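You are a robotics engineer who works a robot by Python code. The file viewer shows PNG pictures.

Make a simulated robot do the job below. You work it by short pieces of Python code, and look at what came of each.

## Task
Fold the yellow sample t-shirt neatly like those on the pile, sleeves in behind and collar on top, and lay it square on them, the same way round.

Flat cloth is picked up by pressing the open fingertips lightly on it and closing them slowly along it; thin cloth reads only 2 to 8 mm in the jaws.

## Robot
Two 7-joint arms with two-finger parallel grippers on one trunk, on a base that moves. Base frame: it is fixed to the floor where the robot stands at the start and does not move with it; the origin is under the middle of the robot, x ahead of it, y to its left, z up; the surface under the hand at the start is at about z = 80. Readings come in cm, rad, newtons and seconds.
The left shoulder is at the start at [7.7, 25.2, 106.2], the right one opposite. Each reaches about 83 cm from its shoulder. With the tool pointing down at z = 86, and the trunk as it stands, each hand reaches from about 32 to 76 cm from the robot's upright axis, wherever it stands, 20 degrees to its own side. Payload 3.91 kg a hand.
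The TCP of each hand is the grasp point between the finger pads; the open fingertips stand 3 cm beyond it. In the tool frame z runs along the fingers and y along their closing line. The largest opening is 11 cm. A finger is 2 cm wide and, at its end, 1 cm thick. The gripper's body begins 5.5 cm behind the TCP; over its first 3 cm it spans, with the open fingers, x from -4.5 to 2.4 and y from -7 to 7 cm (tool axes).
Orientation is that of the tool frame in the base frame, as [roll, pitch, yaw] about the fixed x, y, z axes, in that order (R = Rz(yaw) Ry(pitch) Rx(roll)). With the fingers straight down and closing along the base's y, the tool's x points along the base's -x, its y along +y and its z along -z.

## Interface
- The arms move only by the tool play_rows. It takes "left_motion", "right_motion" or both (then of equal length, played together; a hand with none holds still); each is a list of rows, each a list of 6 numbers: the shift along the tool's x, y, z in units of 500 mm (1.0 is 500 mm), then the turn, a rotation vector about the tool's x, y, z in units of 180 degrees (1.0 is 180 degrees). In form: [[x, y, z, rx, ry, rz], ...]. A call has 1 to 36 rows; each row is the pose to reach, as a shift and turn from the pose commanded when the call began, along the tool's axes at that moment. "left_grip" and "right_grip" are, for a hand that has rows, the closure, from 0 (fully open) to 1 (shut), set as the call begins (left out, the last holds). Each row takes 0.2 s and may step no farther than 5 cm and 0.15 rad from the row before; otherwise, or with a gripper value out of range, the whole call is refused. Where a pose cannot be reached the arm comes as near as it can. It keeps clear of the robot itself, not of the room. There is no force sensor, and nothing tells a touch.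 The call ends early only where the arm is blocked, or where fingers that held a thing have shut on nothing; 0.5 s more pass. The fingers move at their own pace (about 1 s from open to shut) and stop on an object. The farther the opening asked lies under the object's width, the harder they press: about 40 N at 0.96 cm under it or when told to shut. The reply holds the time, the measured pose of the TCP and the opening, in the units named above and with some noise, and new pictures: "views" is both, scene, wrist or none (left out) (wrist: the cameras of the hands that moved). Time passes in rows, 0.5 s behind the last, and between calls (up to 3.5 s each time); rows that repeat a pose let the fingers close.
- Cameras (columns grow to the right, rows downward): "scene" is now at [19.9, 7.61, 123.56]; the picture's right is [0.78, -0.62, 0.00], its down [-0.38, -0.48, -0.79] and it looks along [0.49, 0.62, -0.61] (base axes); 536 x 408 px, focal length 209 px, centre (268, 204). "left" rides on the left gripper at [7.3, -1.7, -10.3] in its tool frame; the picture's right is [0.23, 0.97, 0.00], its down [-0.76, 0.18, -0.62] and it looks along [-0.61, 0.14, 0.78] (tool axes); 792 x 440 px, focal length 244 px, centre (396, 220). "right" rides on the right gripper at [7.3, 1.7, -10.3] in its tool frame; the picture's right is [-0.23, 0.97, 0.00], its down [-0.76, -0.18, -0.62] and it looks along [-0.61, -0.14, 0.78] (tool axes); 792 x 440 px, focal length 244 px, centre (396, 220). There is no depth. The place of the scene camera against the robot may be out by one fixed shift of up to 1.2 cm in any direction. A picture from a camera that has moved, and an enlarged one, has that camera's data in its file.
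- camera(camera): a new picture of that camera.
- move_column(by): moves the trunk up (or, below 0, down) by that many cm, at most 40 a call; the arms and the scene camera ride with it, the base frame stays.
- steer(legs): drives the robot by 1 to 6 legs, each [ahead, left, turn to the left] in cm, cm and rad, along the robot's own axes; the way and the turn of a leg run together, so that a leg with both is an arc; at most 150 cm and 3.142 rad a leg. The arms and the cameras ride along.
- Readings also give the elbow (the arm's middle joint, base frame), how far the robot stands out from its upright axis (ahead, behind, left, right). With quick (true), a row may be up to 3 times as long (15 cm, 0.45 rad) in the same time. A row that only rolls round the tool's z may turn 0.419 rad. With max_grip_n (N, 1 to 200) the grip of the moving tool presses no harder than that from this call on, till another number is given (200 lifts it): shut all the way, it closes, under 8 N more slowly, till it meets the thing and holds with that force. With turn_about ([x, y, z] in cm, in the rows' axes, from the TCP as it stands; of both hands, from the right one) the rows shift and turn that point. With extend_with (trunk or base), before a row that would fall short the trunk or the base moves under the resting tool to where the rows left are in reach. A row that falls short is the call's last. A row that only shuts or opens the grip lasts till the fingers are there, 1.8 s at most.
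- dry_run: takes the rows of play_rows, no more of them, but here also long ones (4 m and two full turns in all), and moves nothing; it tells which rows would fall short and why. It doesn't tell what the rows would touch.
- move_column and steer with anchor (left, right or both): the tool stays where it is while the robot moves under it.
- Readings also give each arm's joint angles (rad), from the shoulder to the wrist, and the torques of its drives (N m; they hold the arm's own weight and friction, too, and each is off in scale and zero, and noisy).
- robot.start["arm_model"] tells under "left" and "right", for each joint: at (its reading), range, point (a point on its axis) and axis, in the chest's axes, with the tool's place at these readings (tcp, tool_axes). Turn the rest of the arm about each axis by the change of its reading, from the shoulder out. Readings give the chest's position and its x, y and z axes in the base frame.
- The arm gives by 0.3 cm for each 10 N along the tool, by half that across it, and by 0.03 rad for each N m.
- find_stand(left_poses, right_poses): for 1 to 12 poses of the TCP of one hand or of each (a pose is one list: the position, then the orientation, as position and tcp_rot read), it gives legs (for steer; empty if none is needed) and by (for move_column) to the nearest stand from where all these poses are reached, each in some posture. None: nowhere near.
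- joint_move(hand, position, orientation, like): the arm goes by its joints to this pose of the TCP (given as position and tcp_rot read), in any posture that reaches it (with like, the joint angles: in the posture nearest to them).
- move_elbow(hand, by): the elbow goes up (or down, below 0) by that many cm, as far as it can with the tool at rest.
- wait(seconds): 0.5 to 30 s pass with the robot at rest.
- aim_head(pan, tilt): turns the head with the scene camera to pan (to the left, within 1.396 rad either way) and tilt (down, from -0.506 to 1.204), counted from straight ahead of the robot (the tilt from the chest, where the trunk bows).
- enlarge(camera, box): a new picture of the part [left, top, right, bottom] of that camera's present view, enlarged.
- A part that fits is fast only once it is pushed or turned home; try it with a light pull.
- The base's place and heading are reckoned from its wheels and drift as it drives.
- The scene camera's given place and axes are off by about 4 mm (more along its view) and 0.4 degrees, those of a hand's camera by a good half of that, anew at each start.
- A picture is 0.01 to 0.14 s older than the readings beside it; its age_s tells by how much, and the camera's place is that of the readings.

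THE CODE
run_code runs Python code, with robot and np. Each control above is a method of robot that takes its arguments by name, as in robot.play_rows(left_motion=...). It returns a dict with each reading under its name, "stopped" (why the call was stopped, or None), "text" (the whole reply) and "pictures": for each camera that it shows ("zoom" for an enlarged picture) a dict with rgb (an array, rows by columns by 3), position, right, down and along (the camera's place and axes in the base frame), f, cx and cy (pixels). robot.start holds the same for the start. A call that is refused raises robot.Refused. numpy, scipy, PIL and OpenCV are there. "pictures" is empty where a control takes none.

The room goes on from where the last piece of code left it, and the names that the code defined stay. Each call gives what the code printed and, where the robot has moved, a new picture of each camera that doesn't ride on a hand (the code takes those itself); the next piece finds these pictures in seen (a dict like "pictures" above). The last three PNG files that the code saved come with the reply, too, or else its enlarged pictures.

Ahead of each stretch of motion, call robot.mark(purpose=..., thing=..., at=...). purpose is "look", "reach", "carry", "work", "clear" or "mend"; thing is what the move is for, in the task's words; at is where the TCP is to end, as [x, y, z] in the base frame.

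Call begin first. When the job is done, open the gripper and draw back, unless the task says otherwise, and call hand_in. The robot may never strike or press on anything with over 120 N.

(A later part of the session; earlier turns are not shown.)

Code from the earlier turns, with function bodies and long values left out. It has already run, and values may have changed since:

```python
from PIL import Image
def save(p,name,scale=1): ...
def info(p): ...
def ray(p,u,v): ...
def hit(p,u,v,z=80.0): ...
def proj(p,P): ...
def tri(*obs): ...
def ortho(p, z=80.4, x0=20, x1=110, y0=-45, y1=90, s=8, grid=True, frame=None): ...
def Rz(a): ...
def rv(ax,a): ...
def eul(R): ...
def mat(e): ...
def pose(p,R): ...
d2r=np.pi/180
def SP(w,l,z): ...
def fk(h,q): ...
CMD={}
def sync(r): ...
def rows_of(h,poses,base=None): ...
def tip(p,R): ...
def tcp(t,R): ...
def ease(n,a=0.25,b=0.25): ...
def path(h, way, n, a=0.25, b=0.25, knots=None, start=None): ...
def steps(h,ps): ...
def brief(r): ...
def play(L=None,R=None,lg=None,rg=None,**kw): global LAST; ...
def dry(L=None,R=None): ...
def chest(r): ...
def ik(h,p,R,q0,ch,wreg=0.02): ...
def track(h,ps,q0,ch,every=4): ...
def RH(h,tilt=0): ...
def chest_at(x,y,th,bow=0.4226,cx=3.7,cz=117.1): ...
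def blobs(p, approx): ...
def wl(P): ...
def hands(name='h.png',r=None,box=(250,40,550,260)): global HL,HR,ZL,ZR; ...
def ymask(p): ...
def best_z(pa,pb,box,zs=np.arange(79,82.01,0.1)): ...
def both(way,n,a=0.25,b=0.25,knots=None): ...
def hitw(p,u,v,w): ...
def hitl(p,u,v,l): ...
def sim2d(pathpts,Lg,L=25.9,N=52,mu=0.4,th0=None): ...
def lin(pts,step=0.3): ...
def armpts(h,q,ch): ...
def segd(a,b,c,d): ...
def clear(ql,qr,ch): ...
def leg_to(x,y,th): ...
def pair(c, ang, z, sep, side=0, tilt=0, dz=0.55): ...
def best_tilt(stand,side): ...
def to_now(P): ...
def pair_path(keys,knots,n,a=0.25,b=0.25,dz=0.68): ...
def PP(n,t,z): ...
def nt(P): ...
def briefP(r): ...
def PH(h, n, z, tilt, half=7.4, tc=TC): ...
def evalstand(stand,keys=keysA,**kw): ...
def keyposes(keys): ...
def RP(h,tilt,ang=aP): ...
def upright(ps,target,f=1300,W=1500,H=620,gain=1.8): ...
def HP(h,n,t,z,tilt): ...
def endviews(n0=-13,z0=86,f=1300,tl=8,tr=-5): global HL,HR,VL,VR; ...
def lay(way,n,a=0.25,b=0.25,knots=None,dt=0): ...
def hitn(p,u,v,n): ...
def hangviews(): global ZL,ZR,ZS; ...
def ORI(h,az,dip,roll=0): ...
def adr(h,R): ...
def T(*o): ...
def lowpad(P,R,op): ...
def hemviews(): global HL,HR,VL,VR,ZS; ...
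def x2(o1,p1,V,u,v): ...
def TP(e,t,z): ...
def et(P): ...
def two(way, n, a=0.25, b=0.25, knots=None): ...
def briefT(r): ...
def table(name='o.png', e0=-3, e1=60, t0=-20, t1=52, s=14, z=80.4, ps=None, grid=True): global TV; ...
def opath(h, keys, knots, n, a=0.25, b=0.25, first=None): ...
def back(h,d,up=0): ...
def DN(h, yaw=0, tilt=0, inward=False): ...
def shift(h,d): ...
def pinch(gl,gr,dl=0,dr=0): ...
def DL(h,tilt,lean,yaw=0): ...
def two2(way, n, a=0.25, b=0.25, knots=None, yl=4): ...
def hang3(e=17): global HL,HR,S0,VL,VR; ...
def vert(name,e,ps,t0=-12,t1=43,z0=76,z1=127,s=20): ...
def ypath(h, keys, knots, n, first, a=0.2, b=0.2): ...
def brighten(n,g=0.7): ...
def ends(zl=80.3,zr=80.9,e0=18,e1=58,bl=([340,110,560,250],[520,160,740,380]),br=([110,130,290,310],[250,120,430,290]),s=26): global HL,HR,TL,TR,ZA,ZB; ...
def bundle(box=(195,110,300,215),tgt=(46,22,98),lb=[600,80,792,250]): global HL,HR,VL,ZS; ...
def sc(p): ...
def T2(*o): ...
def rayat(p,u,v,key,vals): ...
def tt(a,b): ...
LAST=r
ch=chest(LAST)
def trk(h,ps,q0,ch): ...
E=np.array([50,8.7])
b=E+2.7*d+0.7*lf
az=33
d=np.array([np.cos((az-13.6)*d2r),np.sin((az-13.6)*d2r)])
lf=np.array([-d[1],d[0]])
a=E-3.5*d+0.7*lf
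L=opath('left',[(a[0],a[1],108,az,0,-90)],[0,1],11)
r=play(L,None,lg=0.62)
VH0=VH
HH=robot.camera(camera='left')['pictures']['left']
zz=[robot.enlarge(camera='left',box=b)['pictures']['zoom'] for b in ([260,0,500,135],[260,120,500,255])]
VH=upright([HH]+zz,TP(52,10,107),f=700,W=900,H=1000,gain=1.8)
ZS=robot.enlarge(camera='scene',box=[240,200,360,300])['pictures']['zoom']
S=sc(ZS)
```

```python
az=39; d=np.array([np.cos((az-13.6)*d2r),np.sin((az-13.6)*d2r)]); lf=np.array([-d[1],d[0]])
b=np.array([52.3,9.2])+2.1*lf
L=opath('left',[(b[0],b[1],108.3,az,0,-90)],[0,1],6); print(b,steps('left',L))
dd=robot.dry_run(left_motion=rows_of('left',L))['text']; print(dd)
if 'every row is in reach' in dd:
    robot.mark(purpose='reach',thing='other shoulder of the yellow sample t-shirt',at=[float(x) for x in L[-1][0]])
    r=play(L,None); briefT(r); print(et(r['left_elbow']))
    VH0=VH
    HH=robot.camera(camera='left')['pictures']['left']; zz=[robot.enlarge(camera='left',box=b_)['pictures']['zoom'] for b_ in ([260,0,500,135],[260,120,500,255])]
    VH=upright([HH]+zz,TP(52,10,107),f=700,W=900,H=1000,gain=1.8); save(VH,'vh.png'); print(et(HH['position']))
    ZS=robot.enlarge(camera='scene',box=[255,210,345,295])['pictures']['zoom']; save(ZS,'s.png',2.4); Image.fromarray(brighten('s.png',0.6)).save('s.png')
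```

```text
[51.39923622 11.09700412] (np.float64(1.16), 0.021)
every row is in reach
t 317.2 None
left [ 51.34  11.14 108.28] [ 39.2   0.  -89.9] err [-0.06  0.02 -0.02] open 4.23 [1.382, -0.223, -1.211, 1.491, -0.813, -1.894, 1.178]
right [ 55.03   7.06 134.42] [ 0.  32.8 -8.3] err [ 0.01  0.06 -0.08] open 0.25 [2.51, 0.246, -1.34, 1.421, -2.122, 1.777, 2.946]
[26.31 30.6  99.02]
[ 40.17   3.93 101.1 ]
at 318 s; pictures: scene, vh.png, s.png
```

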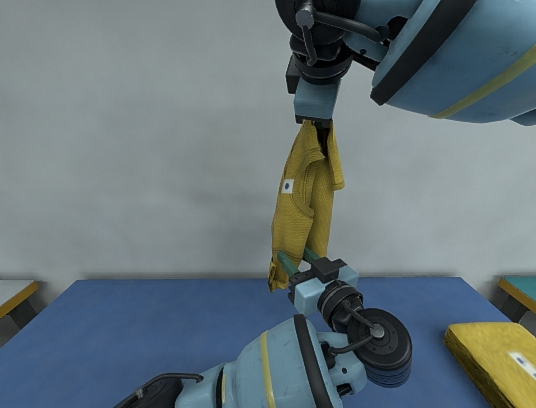

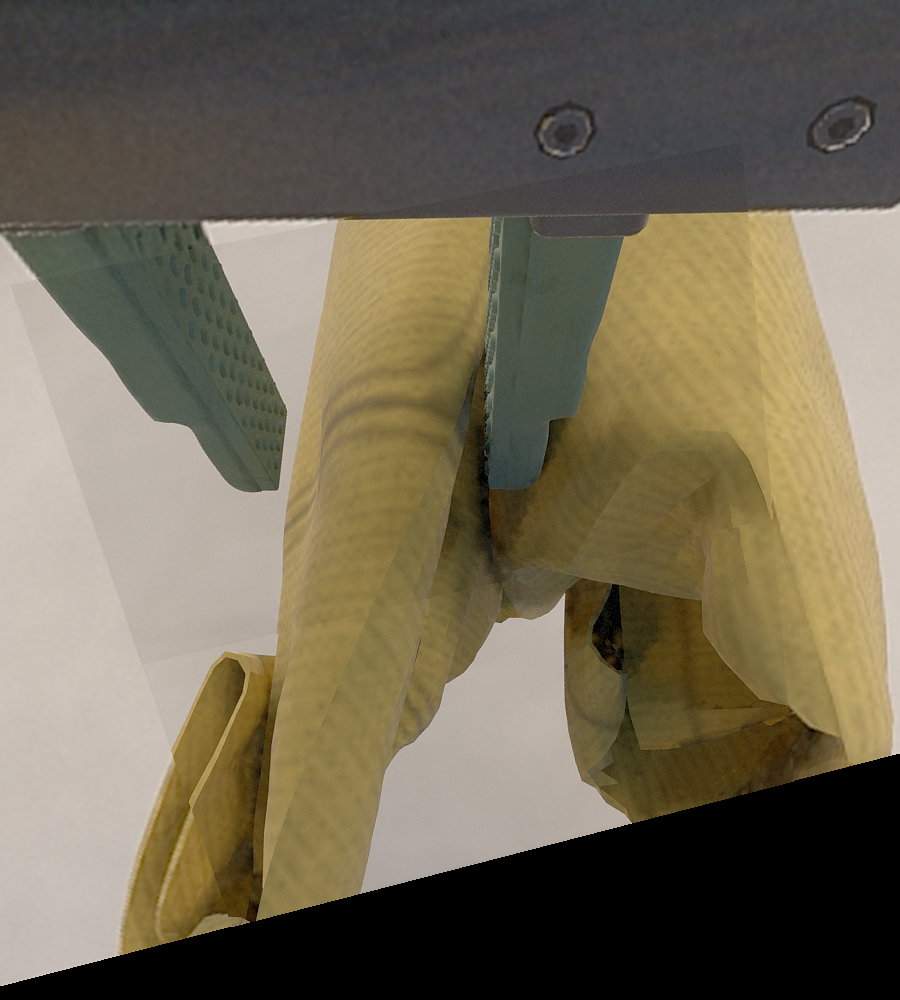

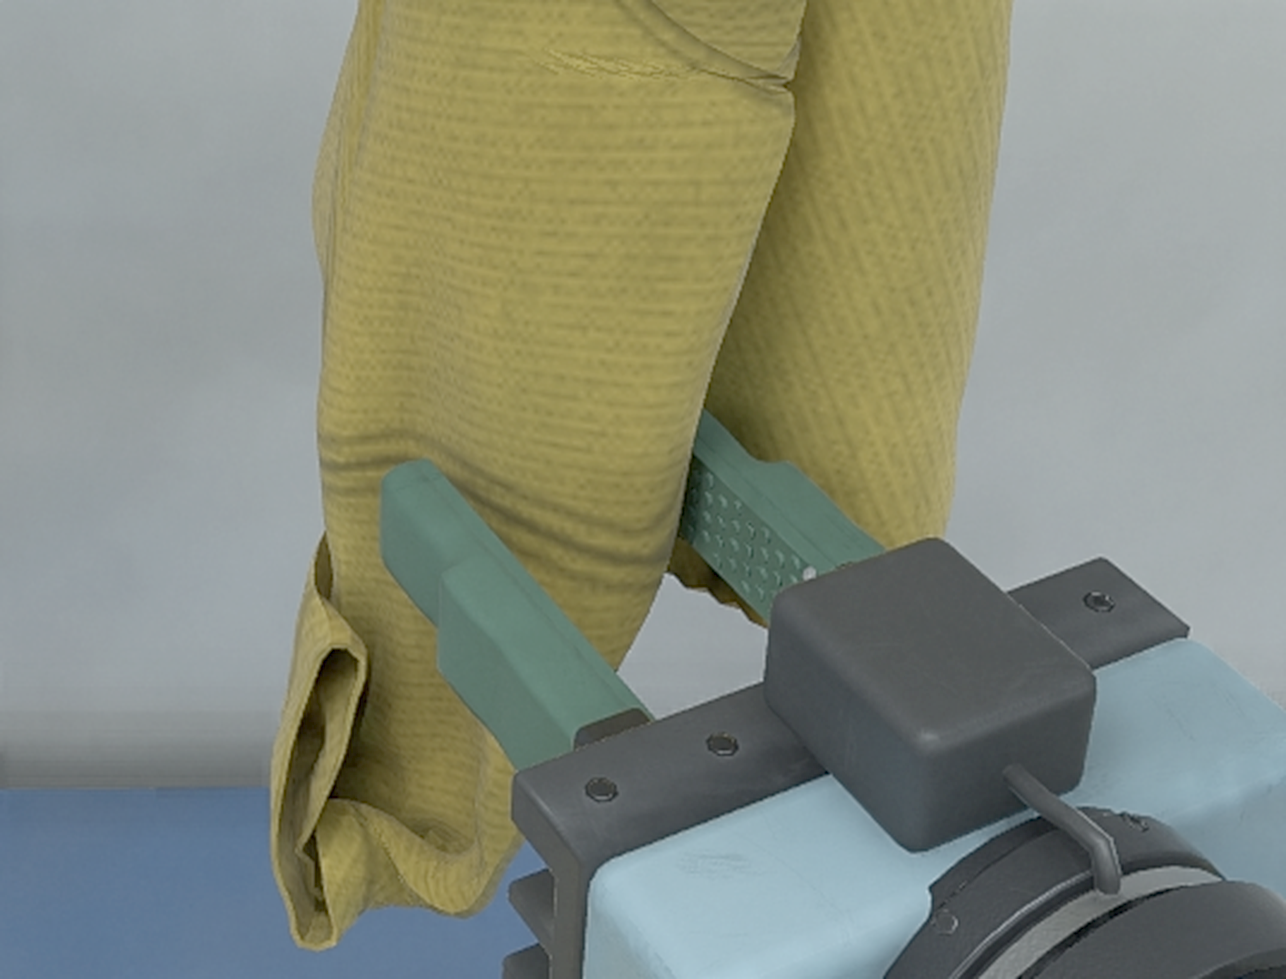

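```python
b2=b+1.0*d+0.2*lf
L=opath('left',[(b2[0],b2[1],108.4,az,0,-90)],[0,1],2)
robot.mark(purpose='reach',thing='other shoulder of the yellow sample t-shirt',at=[float(x) for x in L[-1][0]])
r=play(L,None,lg=0.72)
r=play([CMD['left']]*3,None,lg=1.0); briefT(r)
HH=robot.camera(camera='left')['pictures']['left']; zz=[robot.enlarge(camera='left',box=b_)['pictures']['zoom'] for b_ in ([260,0,500,135],[260,120,500,255])]
VH=upright([HH]+zz,TP(52,10,107),f=700,W=900,H=1000,gain=1.8); save(VH,'vh.png'); print(et(HH['position']))
ZS=robot.enlarge(camera='scene',box=[255,210,345,295])['pictures']['zoom']; save(ZS,'s.png',2.4); Image.fromarray(brighten('s.png',0.6)).save('s.png')
```

```text
t 324.1 None
left [ 52.26  11.69 108.43] [ 39.1   0.1 -89.9] err [ 0.05 -0.01  0.03] open 0.34 [1.388, -0.209, -1.196, 1.487, -0.805, -1.871, 1.178]
right [ 55.03   7.07 134.42] [ 0.  32.8 -8.3] err [ 0.01  0.07 -0.08] open 0.25 [2.51, 0.246, -1.34, 1.421, -2.122, 1.777, 2.946]
[ 41.05   4.5  101.22]
at 324 s; pictures: scene, vh.png, s.png
```

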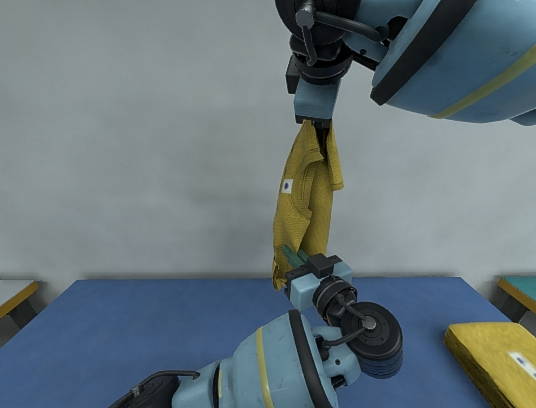

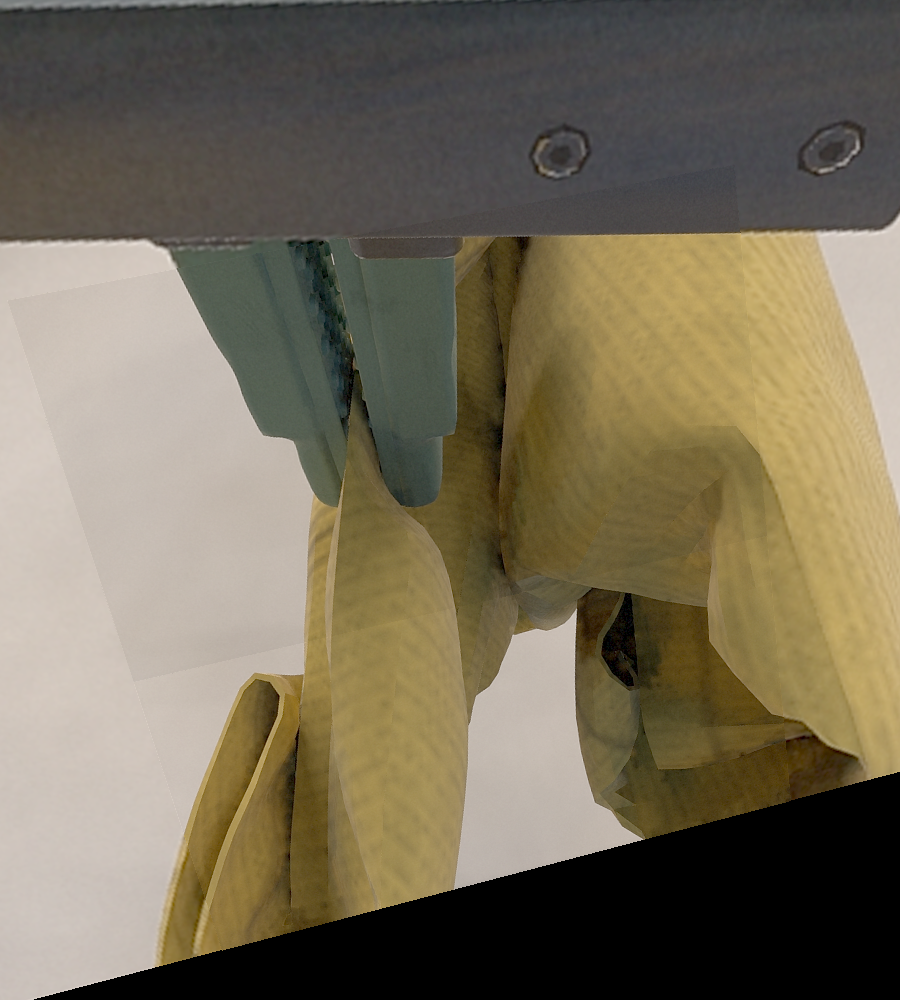

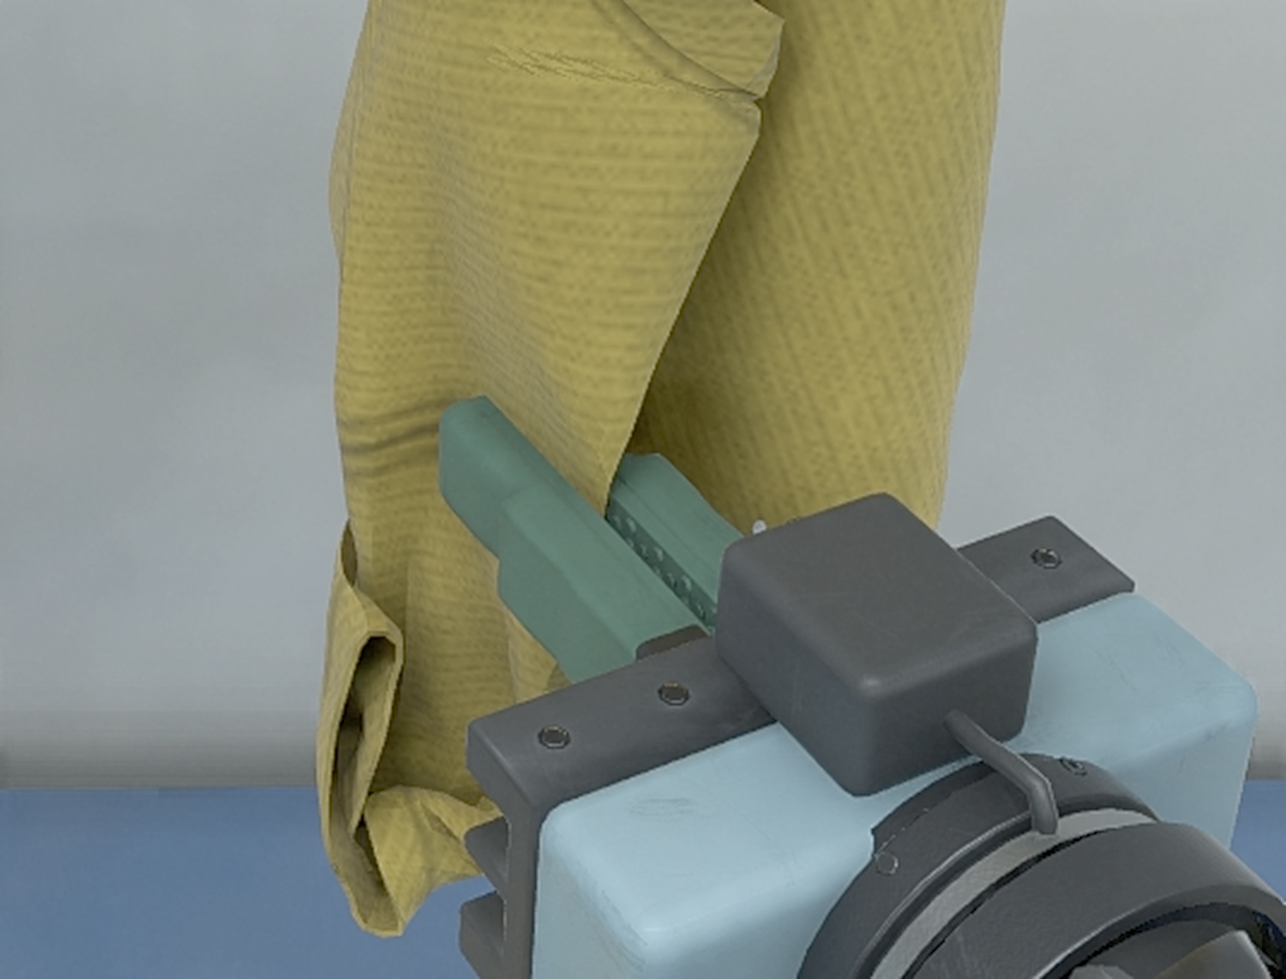

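```python
L=opath('left',[(52,23,116,25,12,-55),(52,30.3,134,13.6,33,0)],[0,0.45,1],20)
R=opath('right',[(54,4,134.5,6,33,-4),(52,1,134.7,13.6,33,0)],[0,0.45,1],20)
print(steps('left',L),steps('right',R),[float(round(np.linalg.norm(tip(*a)-tip(*b)),1)) for a,b in zip(L,R)][::2])
ch=chest(LAST); trk('left',L,LAST['left_joint angles'],ch); trk('right',R,LAST['right_joint angles'],ch)
dd=robot.dry_run(left_motion=rows_of('left',L),right_motion=rows_of('right',R))['text']; print(dd)
if 'every row is in reach' in dd:
    robot.mark(purpose='mend',thing='yellow sample t-shirt: hang it by both shoulders',at=[float(x) for x in L[-1][0]])
    r=play(L,R); briefT(r); print(et(r['left_elbow']),et(r['right_elbow']))
```

```text
(np.float64(2.45), 0.128) (np.float64(0.47), 0.021) [26.6, 26.5, 26.4, 26.4, 26.6, 26.8, 27.1, 27.7, 28.5, 29.2]
left [ 2.11  0.34 -0.72  1.72  0.74 -2.01 -0.75] err 0.0 elbow [ 31.23  49.94 122.29] lowest 98.9
right [ 2.48  0.54 -1.25  1.7  -1.99  1.66  2.63] err 0.0 elbow [ 25.44 -24.47 131.25] lowest 131.3
every row is in reach
t 328.6 None
left [ 51.98  30.31 133.95] [13.5 33.  -0. ] err [-0.02  0.01 -0.05] open 0.34 [2.203, 0.433, -0.874, 1.728, 0.888, -1.902, -0.648]
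right [ 51.94   1.15 134.59] [13.5 32.9 -0.3] err [-0.1   0.13 -0.11] open 0.25 [2.475, 0.543, -1.244, 1.703, -1.995, 1.667, 2.646]
[ 29.69  52.62 124.9 ] [ 25.56 -24.46 131.2 ]
at 329 s; pictures: scene
```

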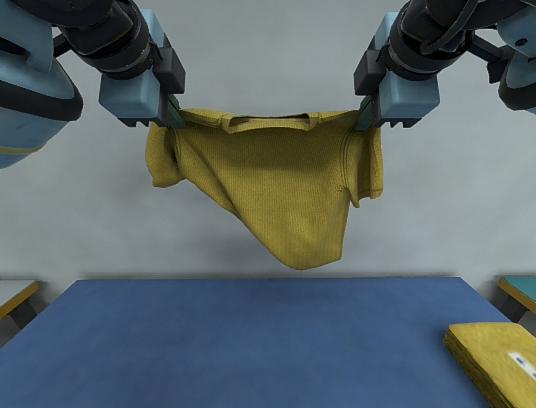

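```python
HL=robot.camera(camera='left')['pictures']['left']; HR=robot.camera(camera='right')['pictures']['right']
a=[robot.enlarge(camera='left',box=b_)['pictures']['zoom'] for b_ in ([150,60,420,260],[330,130,480,300])]
VL=upright([HL]+a,TP(55,6,126),f=1000,W=1200,H=900,gain=1.7); save(VL,'vl.png')
b_=[robot.enlarge(camera='right',box=b_)['pictures']['zoom'] for b_ in ([330,30,600,200],[330,130,600,300])]
VR=upright([HR]+b_,TP(55,10,126),f=600,W=1200,H=900,gain=1.3); save(VR,'vr.png')
ZS=robot.enlarge(camera='scene',box=[135,90,400,280])['pictures']['zoom']; save(ZS,'s.png',2.4); Image.fromarray(brighten('s.png',0.6)).save('s.png')
```

```text
at 330 s; pictures: vl.png, vr.png, s.png
```

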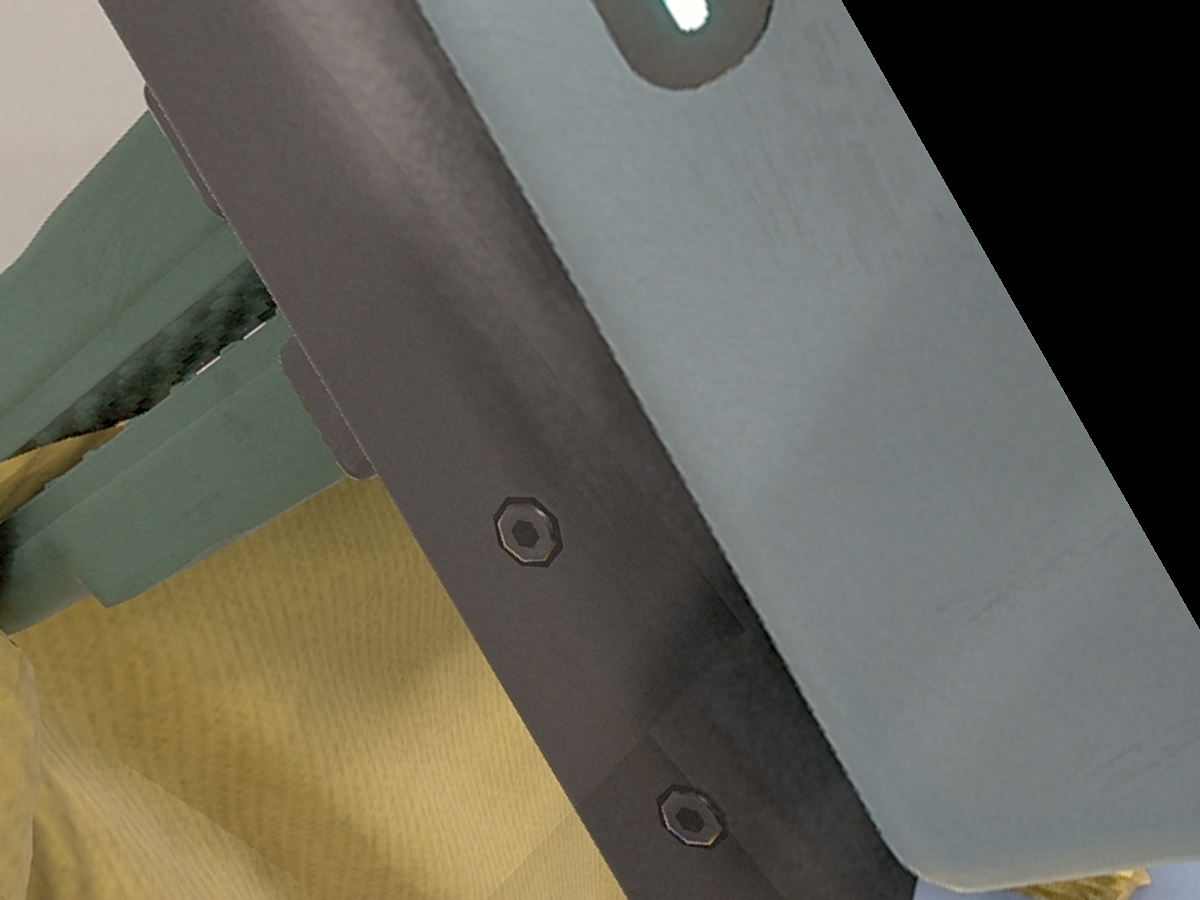

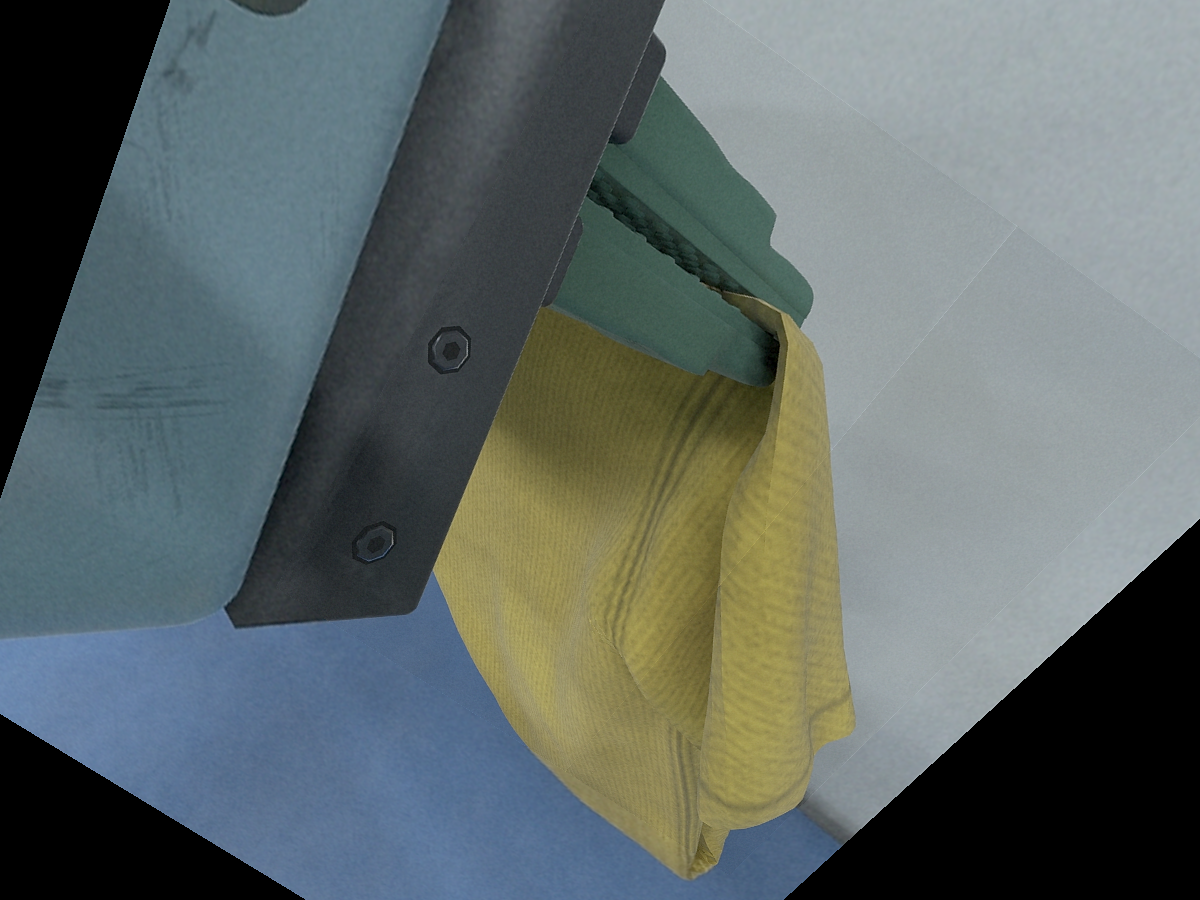

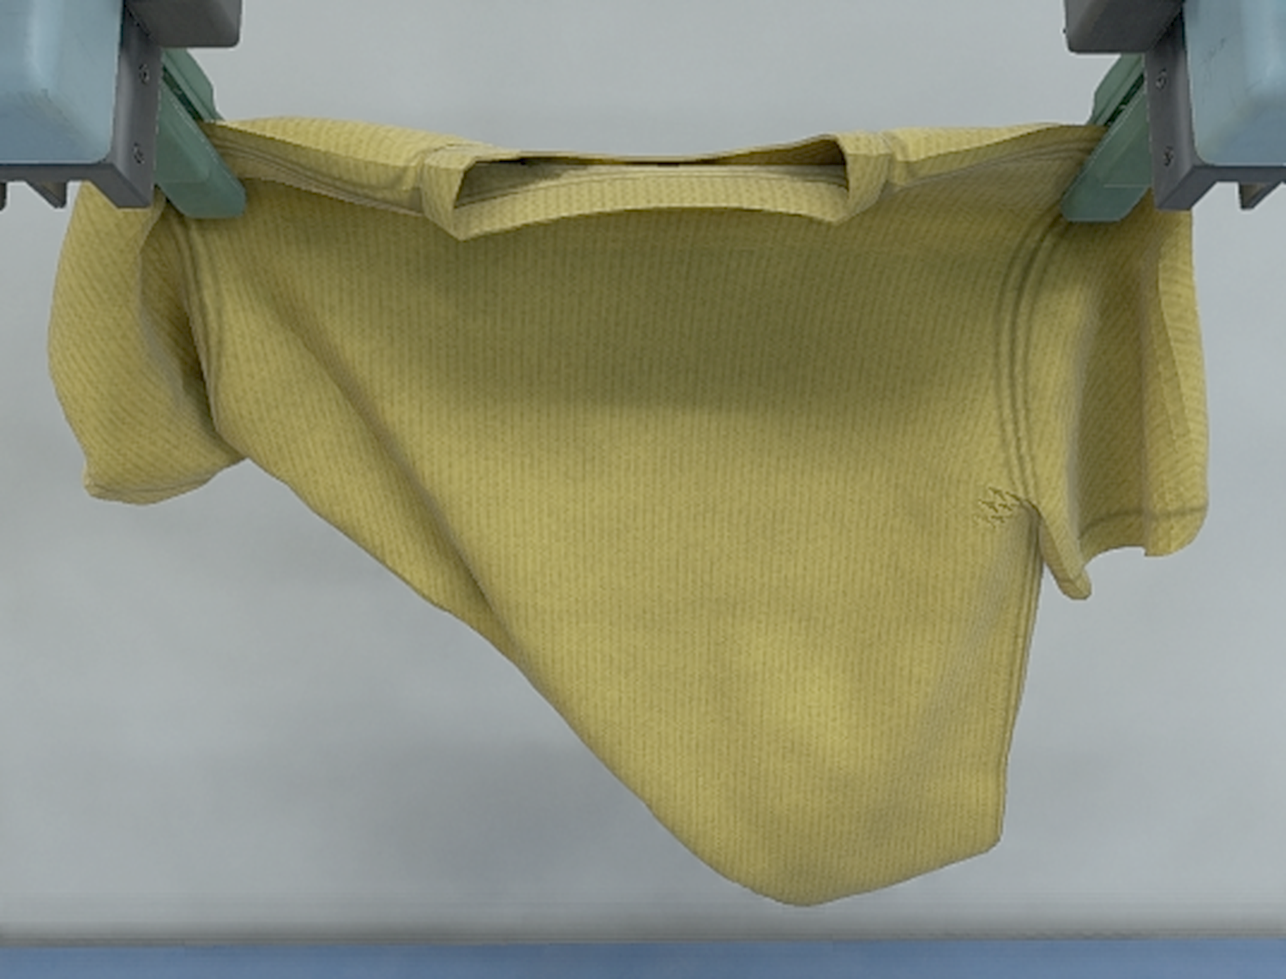

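```python
ch=chest(LAST)
kn=[0,0.5,1]
for azm,aze in ((45,60),(60,60),(65,50),(70,70)):
    R=opath('right',[(52,-3,118,azm,10,-45),(52.5,4,110,aze,0,-90)],kn,20)
    print(azm,aze); track('right',R,LAST['right_joint angles'],ch,every=4)
L=opath('left',[(52,17,138,5,28,45),(53,6,137.5,-10,22,95)],kn,20)
track('left',L,LAST['left_joint angles'],ch,every=4)
print(steps('left',L),steps('right',R),[float(round(np.linalg.norm(tip(*a)-tip(*b)),1)) for a,b in zip(L,R)][::2])
```

```text
45 60
0 [ 2.46  0.56 -1.24  1.73 -2.    1.65  2.65] 0.0 0.0 [ 64. -10. 131.]
4 [ 2.19  0.86 -1.18  2.07 -2.17  1.3   2.86] 0.0 0.0 [ 63. -19. 122.]
8 [ 1.6   1.02 -0.84  2.19 -2.33  0.87  3.  ] 0.0 0.0 [ 60. -23. 111.]
12 [ 1.16  0.93 -0.54  2.14 -2.23  0.62  3.  ] 0.0 0.0 [ 57. -22. 103.]
16 [ 1.    0.72 -0.45  2.07 -2.09  0.57  3.  ] 0.0 0.0 [ 56. -18.  96.]
19 [ 0.95  0.58 -0.38  2.05 -2.08  0.64  3.  ] 0.0 0.0 [ 56. -14.  93.]
60 60
0 [ 2.46  0.57 -1.24  1.73 -2.    1.64  2.64] 0.0 0.0 [ 64. -10. 131.]
4 [ 2.13  0.93 -1.12  2.02 -1.99  1.11  2.62] 0.0 0.0 [ 62. -21. 121.]
8 [ 1.79  1.14 -1.09  2.02 -1.67  0.52  2.41] 0.0 0.0 [ 58. -26. 115.]
12 [ 1.56  1.13 -1.06  2.05 -1.85  0.28  2.81] 0.0 0.0 [ 57. -26. 111.]
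16 [ 1.04  0.78 -0.52  2.05 -2.03  0.5   3.  ] 0.0 0.0 [ 57. -19.  98.]
19 [ 0.95  0.58 -0.38  2.05 -2.08  0.64  3.  ] 0.0 0.0 [ 56. -14.  93.]
65 50
0 [ 2.46  0.57 -1.24  1.73 -1.99  1.64  2.63] 0.0 0.0 [ 64. -10. 131.]
4 [ 2.11  0.95 -1.1   2.   -1.92  1.06  2.52] 0.0 0.0 [ 62. -21. 120.]
8 [ 1.73  1.12 -1.01  1.96 -1.43  0.55  2.13] 0.0 0.0 [ 58. -25. 114.]
12 [ 1.57  1.13 -1.07  1.99 -1.4   0.28  2.36] 0.0 0.0 [ 57. -26. 111.]
16 [ 0.94  0.61 -0.35  2.1  -2.19  0.67  3.  ] 0.0 0.0 [ 55. -15.  94.]
19 [ 0.83  0.25 -0.18  2.15 -2.43  0.9   3.  ] 0.0 0.0 [52. -5. 88.]
70 70
0 [ 2.46  0.57 -1.24  1.73 -1.99  1.64  2.63] 0.0 0.0 [ 64. -10. 131.]
4 [ 2.1   0.95 -1.09  1.99 -1.88  1.04  2.48] 0.0 0.0 [ 62. -21. 120.]
8 [ 1.67  1.08 -0.93  1.89 -1.24  0.62  1.92] 0.0 0.0 [ 59. -25. 113.]
12 [ 1.48  1.08 -0.93  1.91 -1.07  0.42  2.  ] 0.0 0.0 [ 58. -25. 109.]
16 [ 1.43  1.01 -1.03  1.92 -1.01  0.24  2.21] 0.0 0.0 [ 59. -23. 107.]
19 [ 1.48  0.98 -1.11  1.92 -1.    0.16  2.32] 0.0 0.0 [ 60. -22. 107.]
0 [ 2.21  0.43 -0.88  1.72  0.89 -1.9  -0.66] 0.0 0.0 [ 50.  66. 125.]
4 [ 2.3   0.33 -0.95  1.63  0.9  -1.84 -0.91] 0.0 0.0 [ 51.  63. 128.]
8 [ 2.38  0.23 -1.03  1.54  0.93 -1.73 -1.27] 0.0 0.0 [ 52.  60. 130.]
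12 [ 2.41  0.16 -1.11  1.48  0.95 -1.59 -1.67] 0.0 0.0 [ 52.  57. 131.]
16 [ 2.43  0.11 -1.18  1.43  0.97 -1.4  -2.11] 0.0 0.0 [ 52.  55. 132.]
19 [ 2.43  0.1  -1.2   1.41  0.98 -1.33 -2.27] 0.0 0.0 [ 53.  55. 132.]
(np.float64(1.72), 0.126) (np.float64(2.63), 0.157) [29.2, 28.6, 28.1, 28.2, 28.3, 28.2, 27.9, 27.6, 27.5, 27.6]
at 330 s; pictures: none, as the robot has not moved
```

```python
R=opath('right',[(52,-2,118,68,10,-45),(52,11,110.5,85,0,-90)],kn,22)
L=opath('left',[(53,18,138,5,28,52),(54,6,137.5,-10,22,108)],kn,22)
print(steps('left',L),steps('right',R),[float(round(np.linalg.norm(tip(*a)-tip(*b)),1)) for a,b in zip(L,R)][::2])
trk('left',L,LAST['left_joint angles'],ch); trk('right',R,LAST['right_joint angles'],ch)
dd=robot.dry_run(left_motion=rows_of('left',L),right_motion=rows_of('right',R))['text']; print(dd)
if 'every row is in reach' in dd and max(steps('left',L)[1],steps('right',R)[1])<0.15:
    robot.mark(purpose='mend',thing='yellow sample t-shirt: free the nipped hem corner',at=[float(x) for x in R[-1][0]])
    r=play(L,R); briefT(r); print(et(r['left_elbow']),et(r['right_elbow']))
```

```text
(np.float64(1.43), 0.126) (np.float64(2.34), 0.128) [29.2, 28.8, 28.4, 28.3, 28.4, 28.3, 27.7, 26.8, 26.4, 26.7, 27.4]
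left [ 2.44  0.1  -1.23  1.37  1.   -1.29 -2.5 ] err 0.0 elbow [ 29.23  41.08 131.92] lowest 125.1
right [ 1.45  0.74 -1.    1.74 -0.86  0.47  2.12] err 0.0 elbow [ 22.71 -30.31 104.32] lowest 104.3
every row is in reach
t 334.8 None
left [ 53.93   6.03 137.55] [-10.2  22.  108.2] err [-0.07  0.02  0.05] open 0.34 [2.487, 0.11, -1.29, 1.375, 1.047, -1.255, -2.487]
right [ 52.1   11.1  110.41] [ 84.6  -0.3 -90. ] err [ 0.05  0.12 -0.11] open 0.25 [1.477, 0.752, -1.035, 1.744, -0.812, 0.44, 2.082]
[ 28.65  41.57 132.9 ] [ 22.86 -30.48 104.82]
at 335 s; pictures: scene
```

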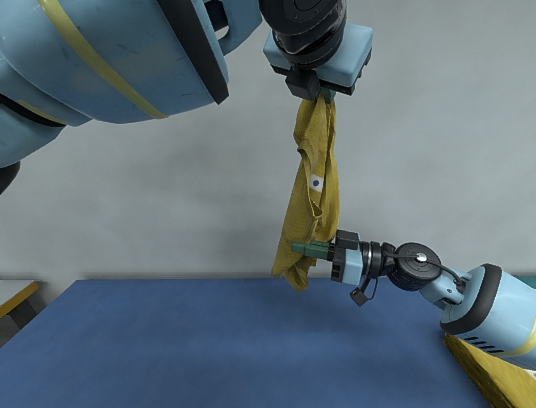

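```python
ZS=robot.enlarge(camera='scene',box=[235,85,385,300])['pictures']['zoom']; save(ZS,'s.png',2.4); Image.fromarray(brighten('s.png',0.6)).save('s.png')
Z2=robot.enlarge(camera='scene',box=[265,205,355,295])['pictures']['zoom']; save(Z2,'s2.png',2.2); Image.fromarray(brighten('s2.png',0.6)).save('s2.png')
HH=robot.camera(camera='right')['pictures']['right']; zz=[robot.enlarge(camera='right',box=b_)['pictures']['zoom'] for b_ in ([260,0,530,150],[260,110,530,260])]
VH=upright([HH]+zz,TP(52,11,109),f=700,W=1100,H=1000,gain=1.8); save(VH,'vh.png'); print(et(HH['position']))
```

```text
[ 46.16  -0.75 103.03]
at 337 s; pictures: s.png, s2.png, vh.png
```

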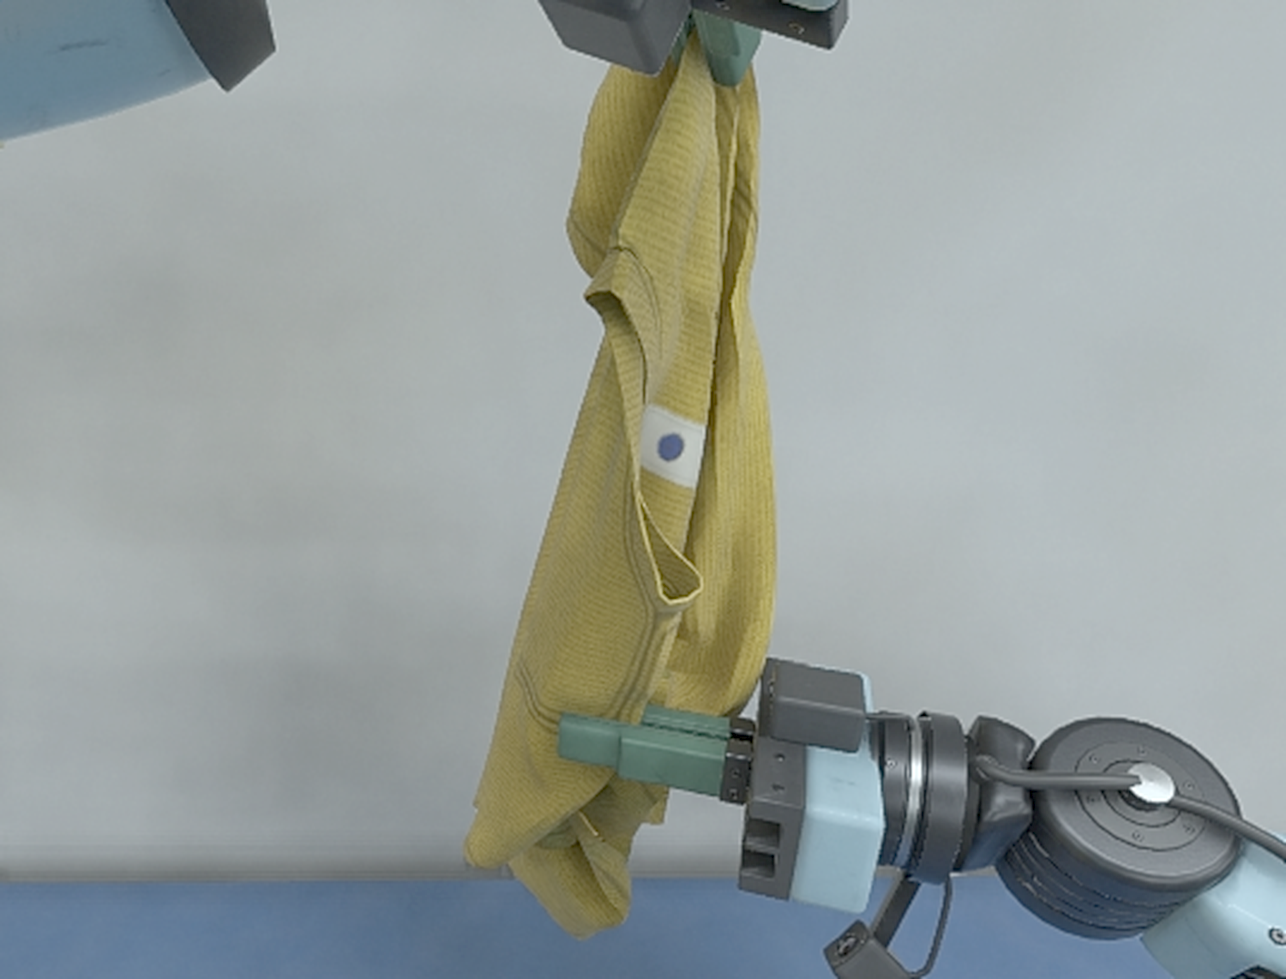

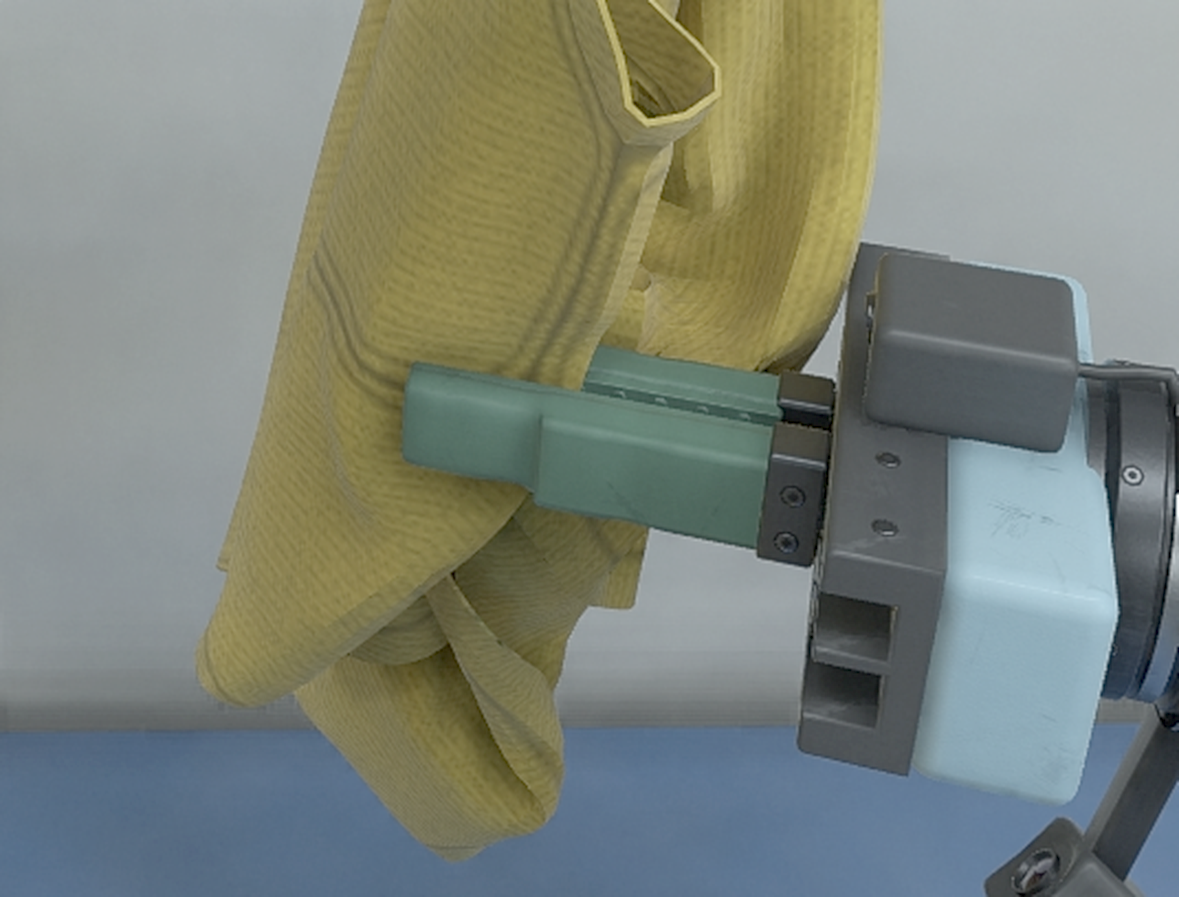

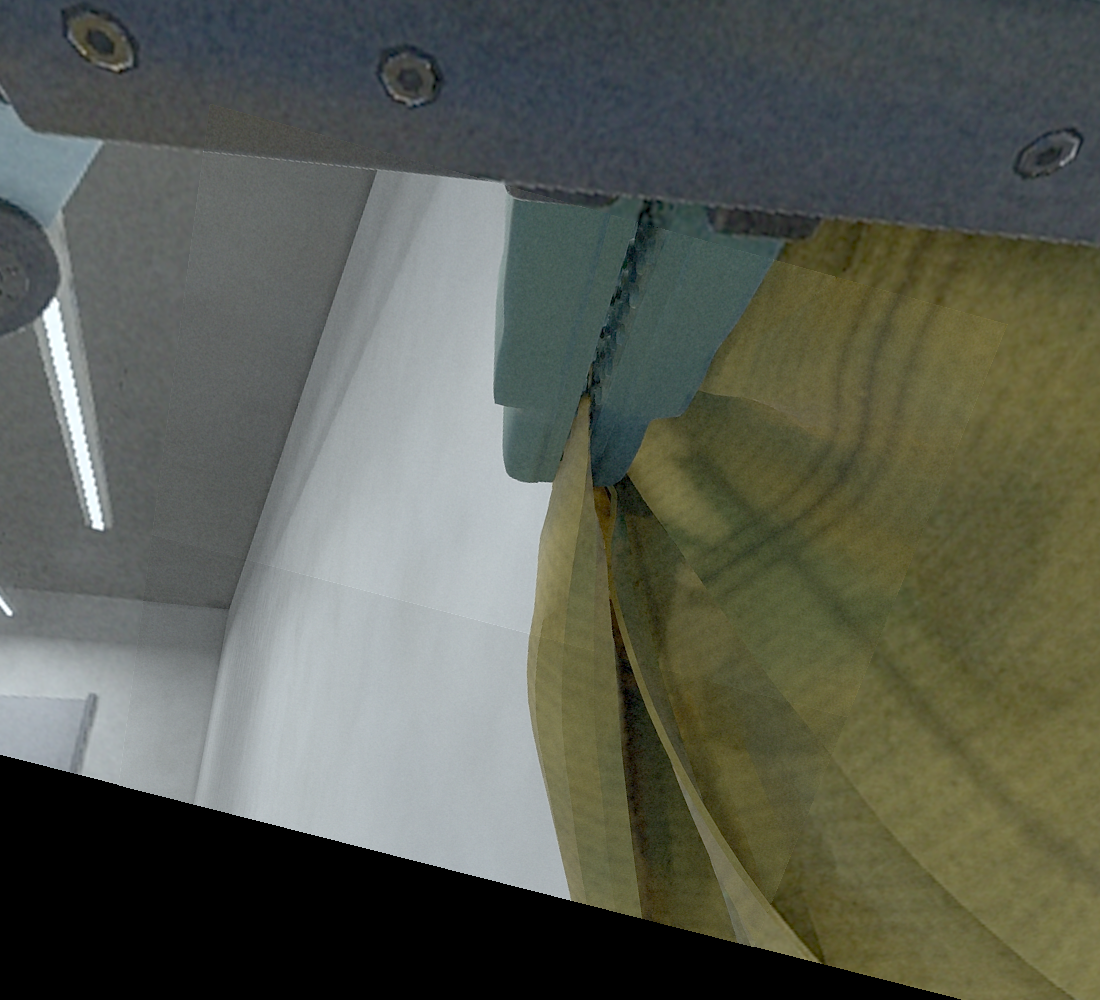

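```python
robot.mark(purpose='mend',thing='yellow sample t-shirt: free the nipped hem corner',at=[float(x) for x in CMD['right'][0]])
r=play(None,[CMD['right']]*4,rg=0.83); briefT(r)
def rv3():
    global ZS,Z2,HH,VH
    ZS=robot.enlarge(camera='scene',box=[225,85,395,345])['pictures']['zoom']; save(ZS,'s.png',2.4); Image.fromarray(brighten('s.png',0.6)).save('s.png')
    Z2=robot.enlarge(camera='scene',box=[265,205,355,295])['pictures']['zoom']; save(Z2,'s2.png',2.2); Image.fromarray(brighten('s2.png',0.6)).save('s2.png')
    HH=robot.camera(camera='right')['pictures']['right']; zz=[robot.enlarge(camera='right',box=b_)['pictures']['zoom'] for b_ in ([260,0,530,150],[260,110,530,260])]
    VH=upright([HH]+zz,TP(52,11,109),f=700,W=1100,H=1000,gain=1.8); save(VH,'vh.png')
rv3()
```

```text
t 338.0 None
left [ 53.96   6.02 137.51] [-10.2  21.9 108.1] err [-0.04  0.02  0.01] open 0.34 [2.485, 0.11, -1.29, 1.375, 1.045, -1.255, -2.484]
right [ 52.11  11.08 110.38] [ 85.1  -0.2 -89.9] err [ 0.09  0.1  -0.13] open 1.85 [1.473, 0.749, -1.028, 1.735, -0.806, 0.456, 2.073]
at 339 s; pictures: scene, s.png, s2.png, vh.png
```

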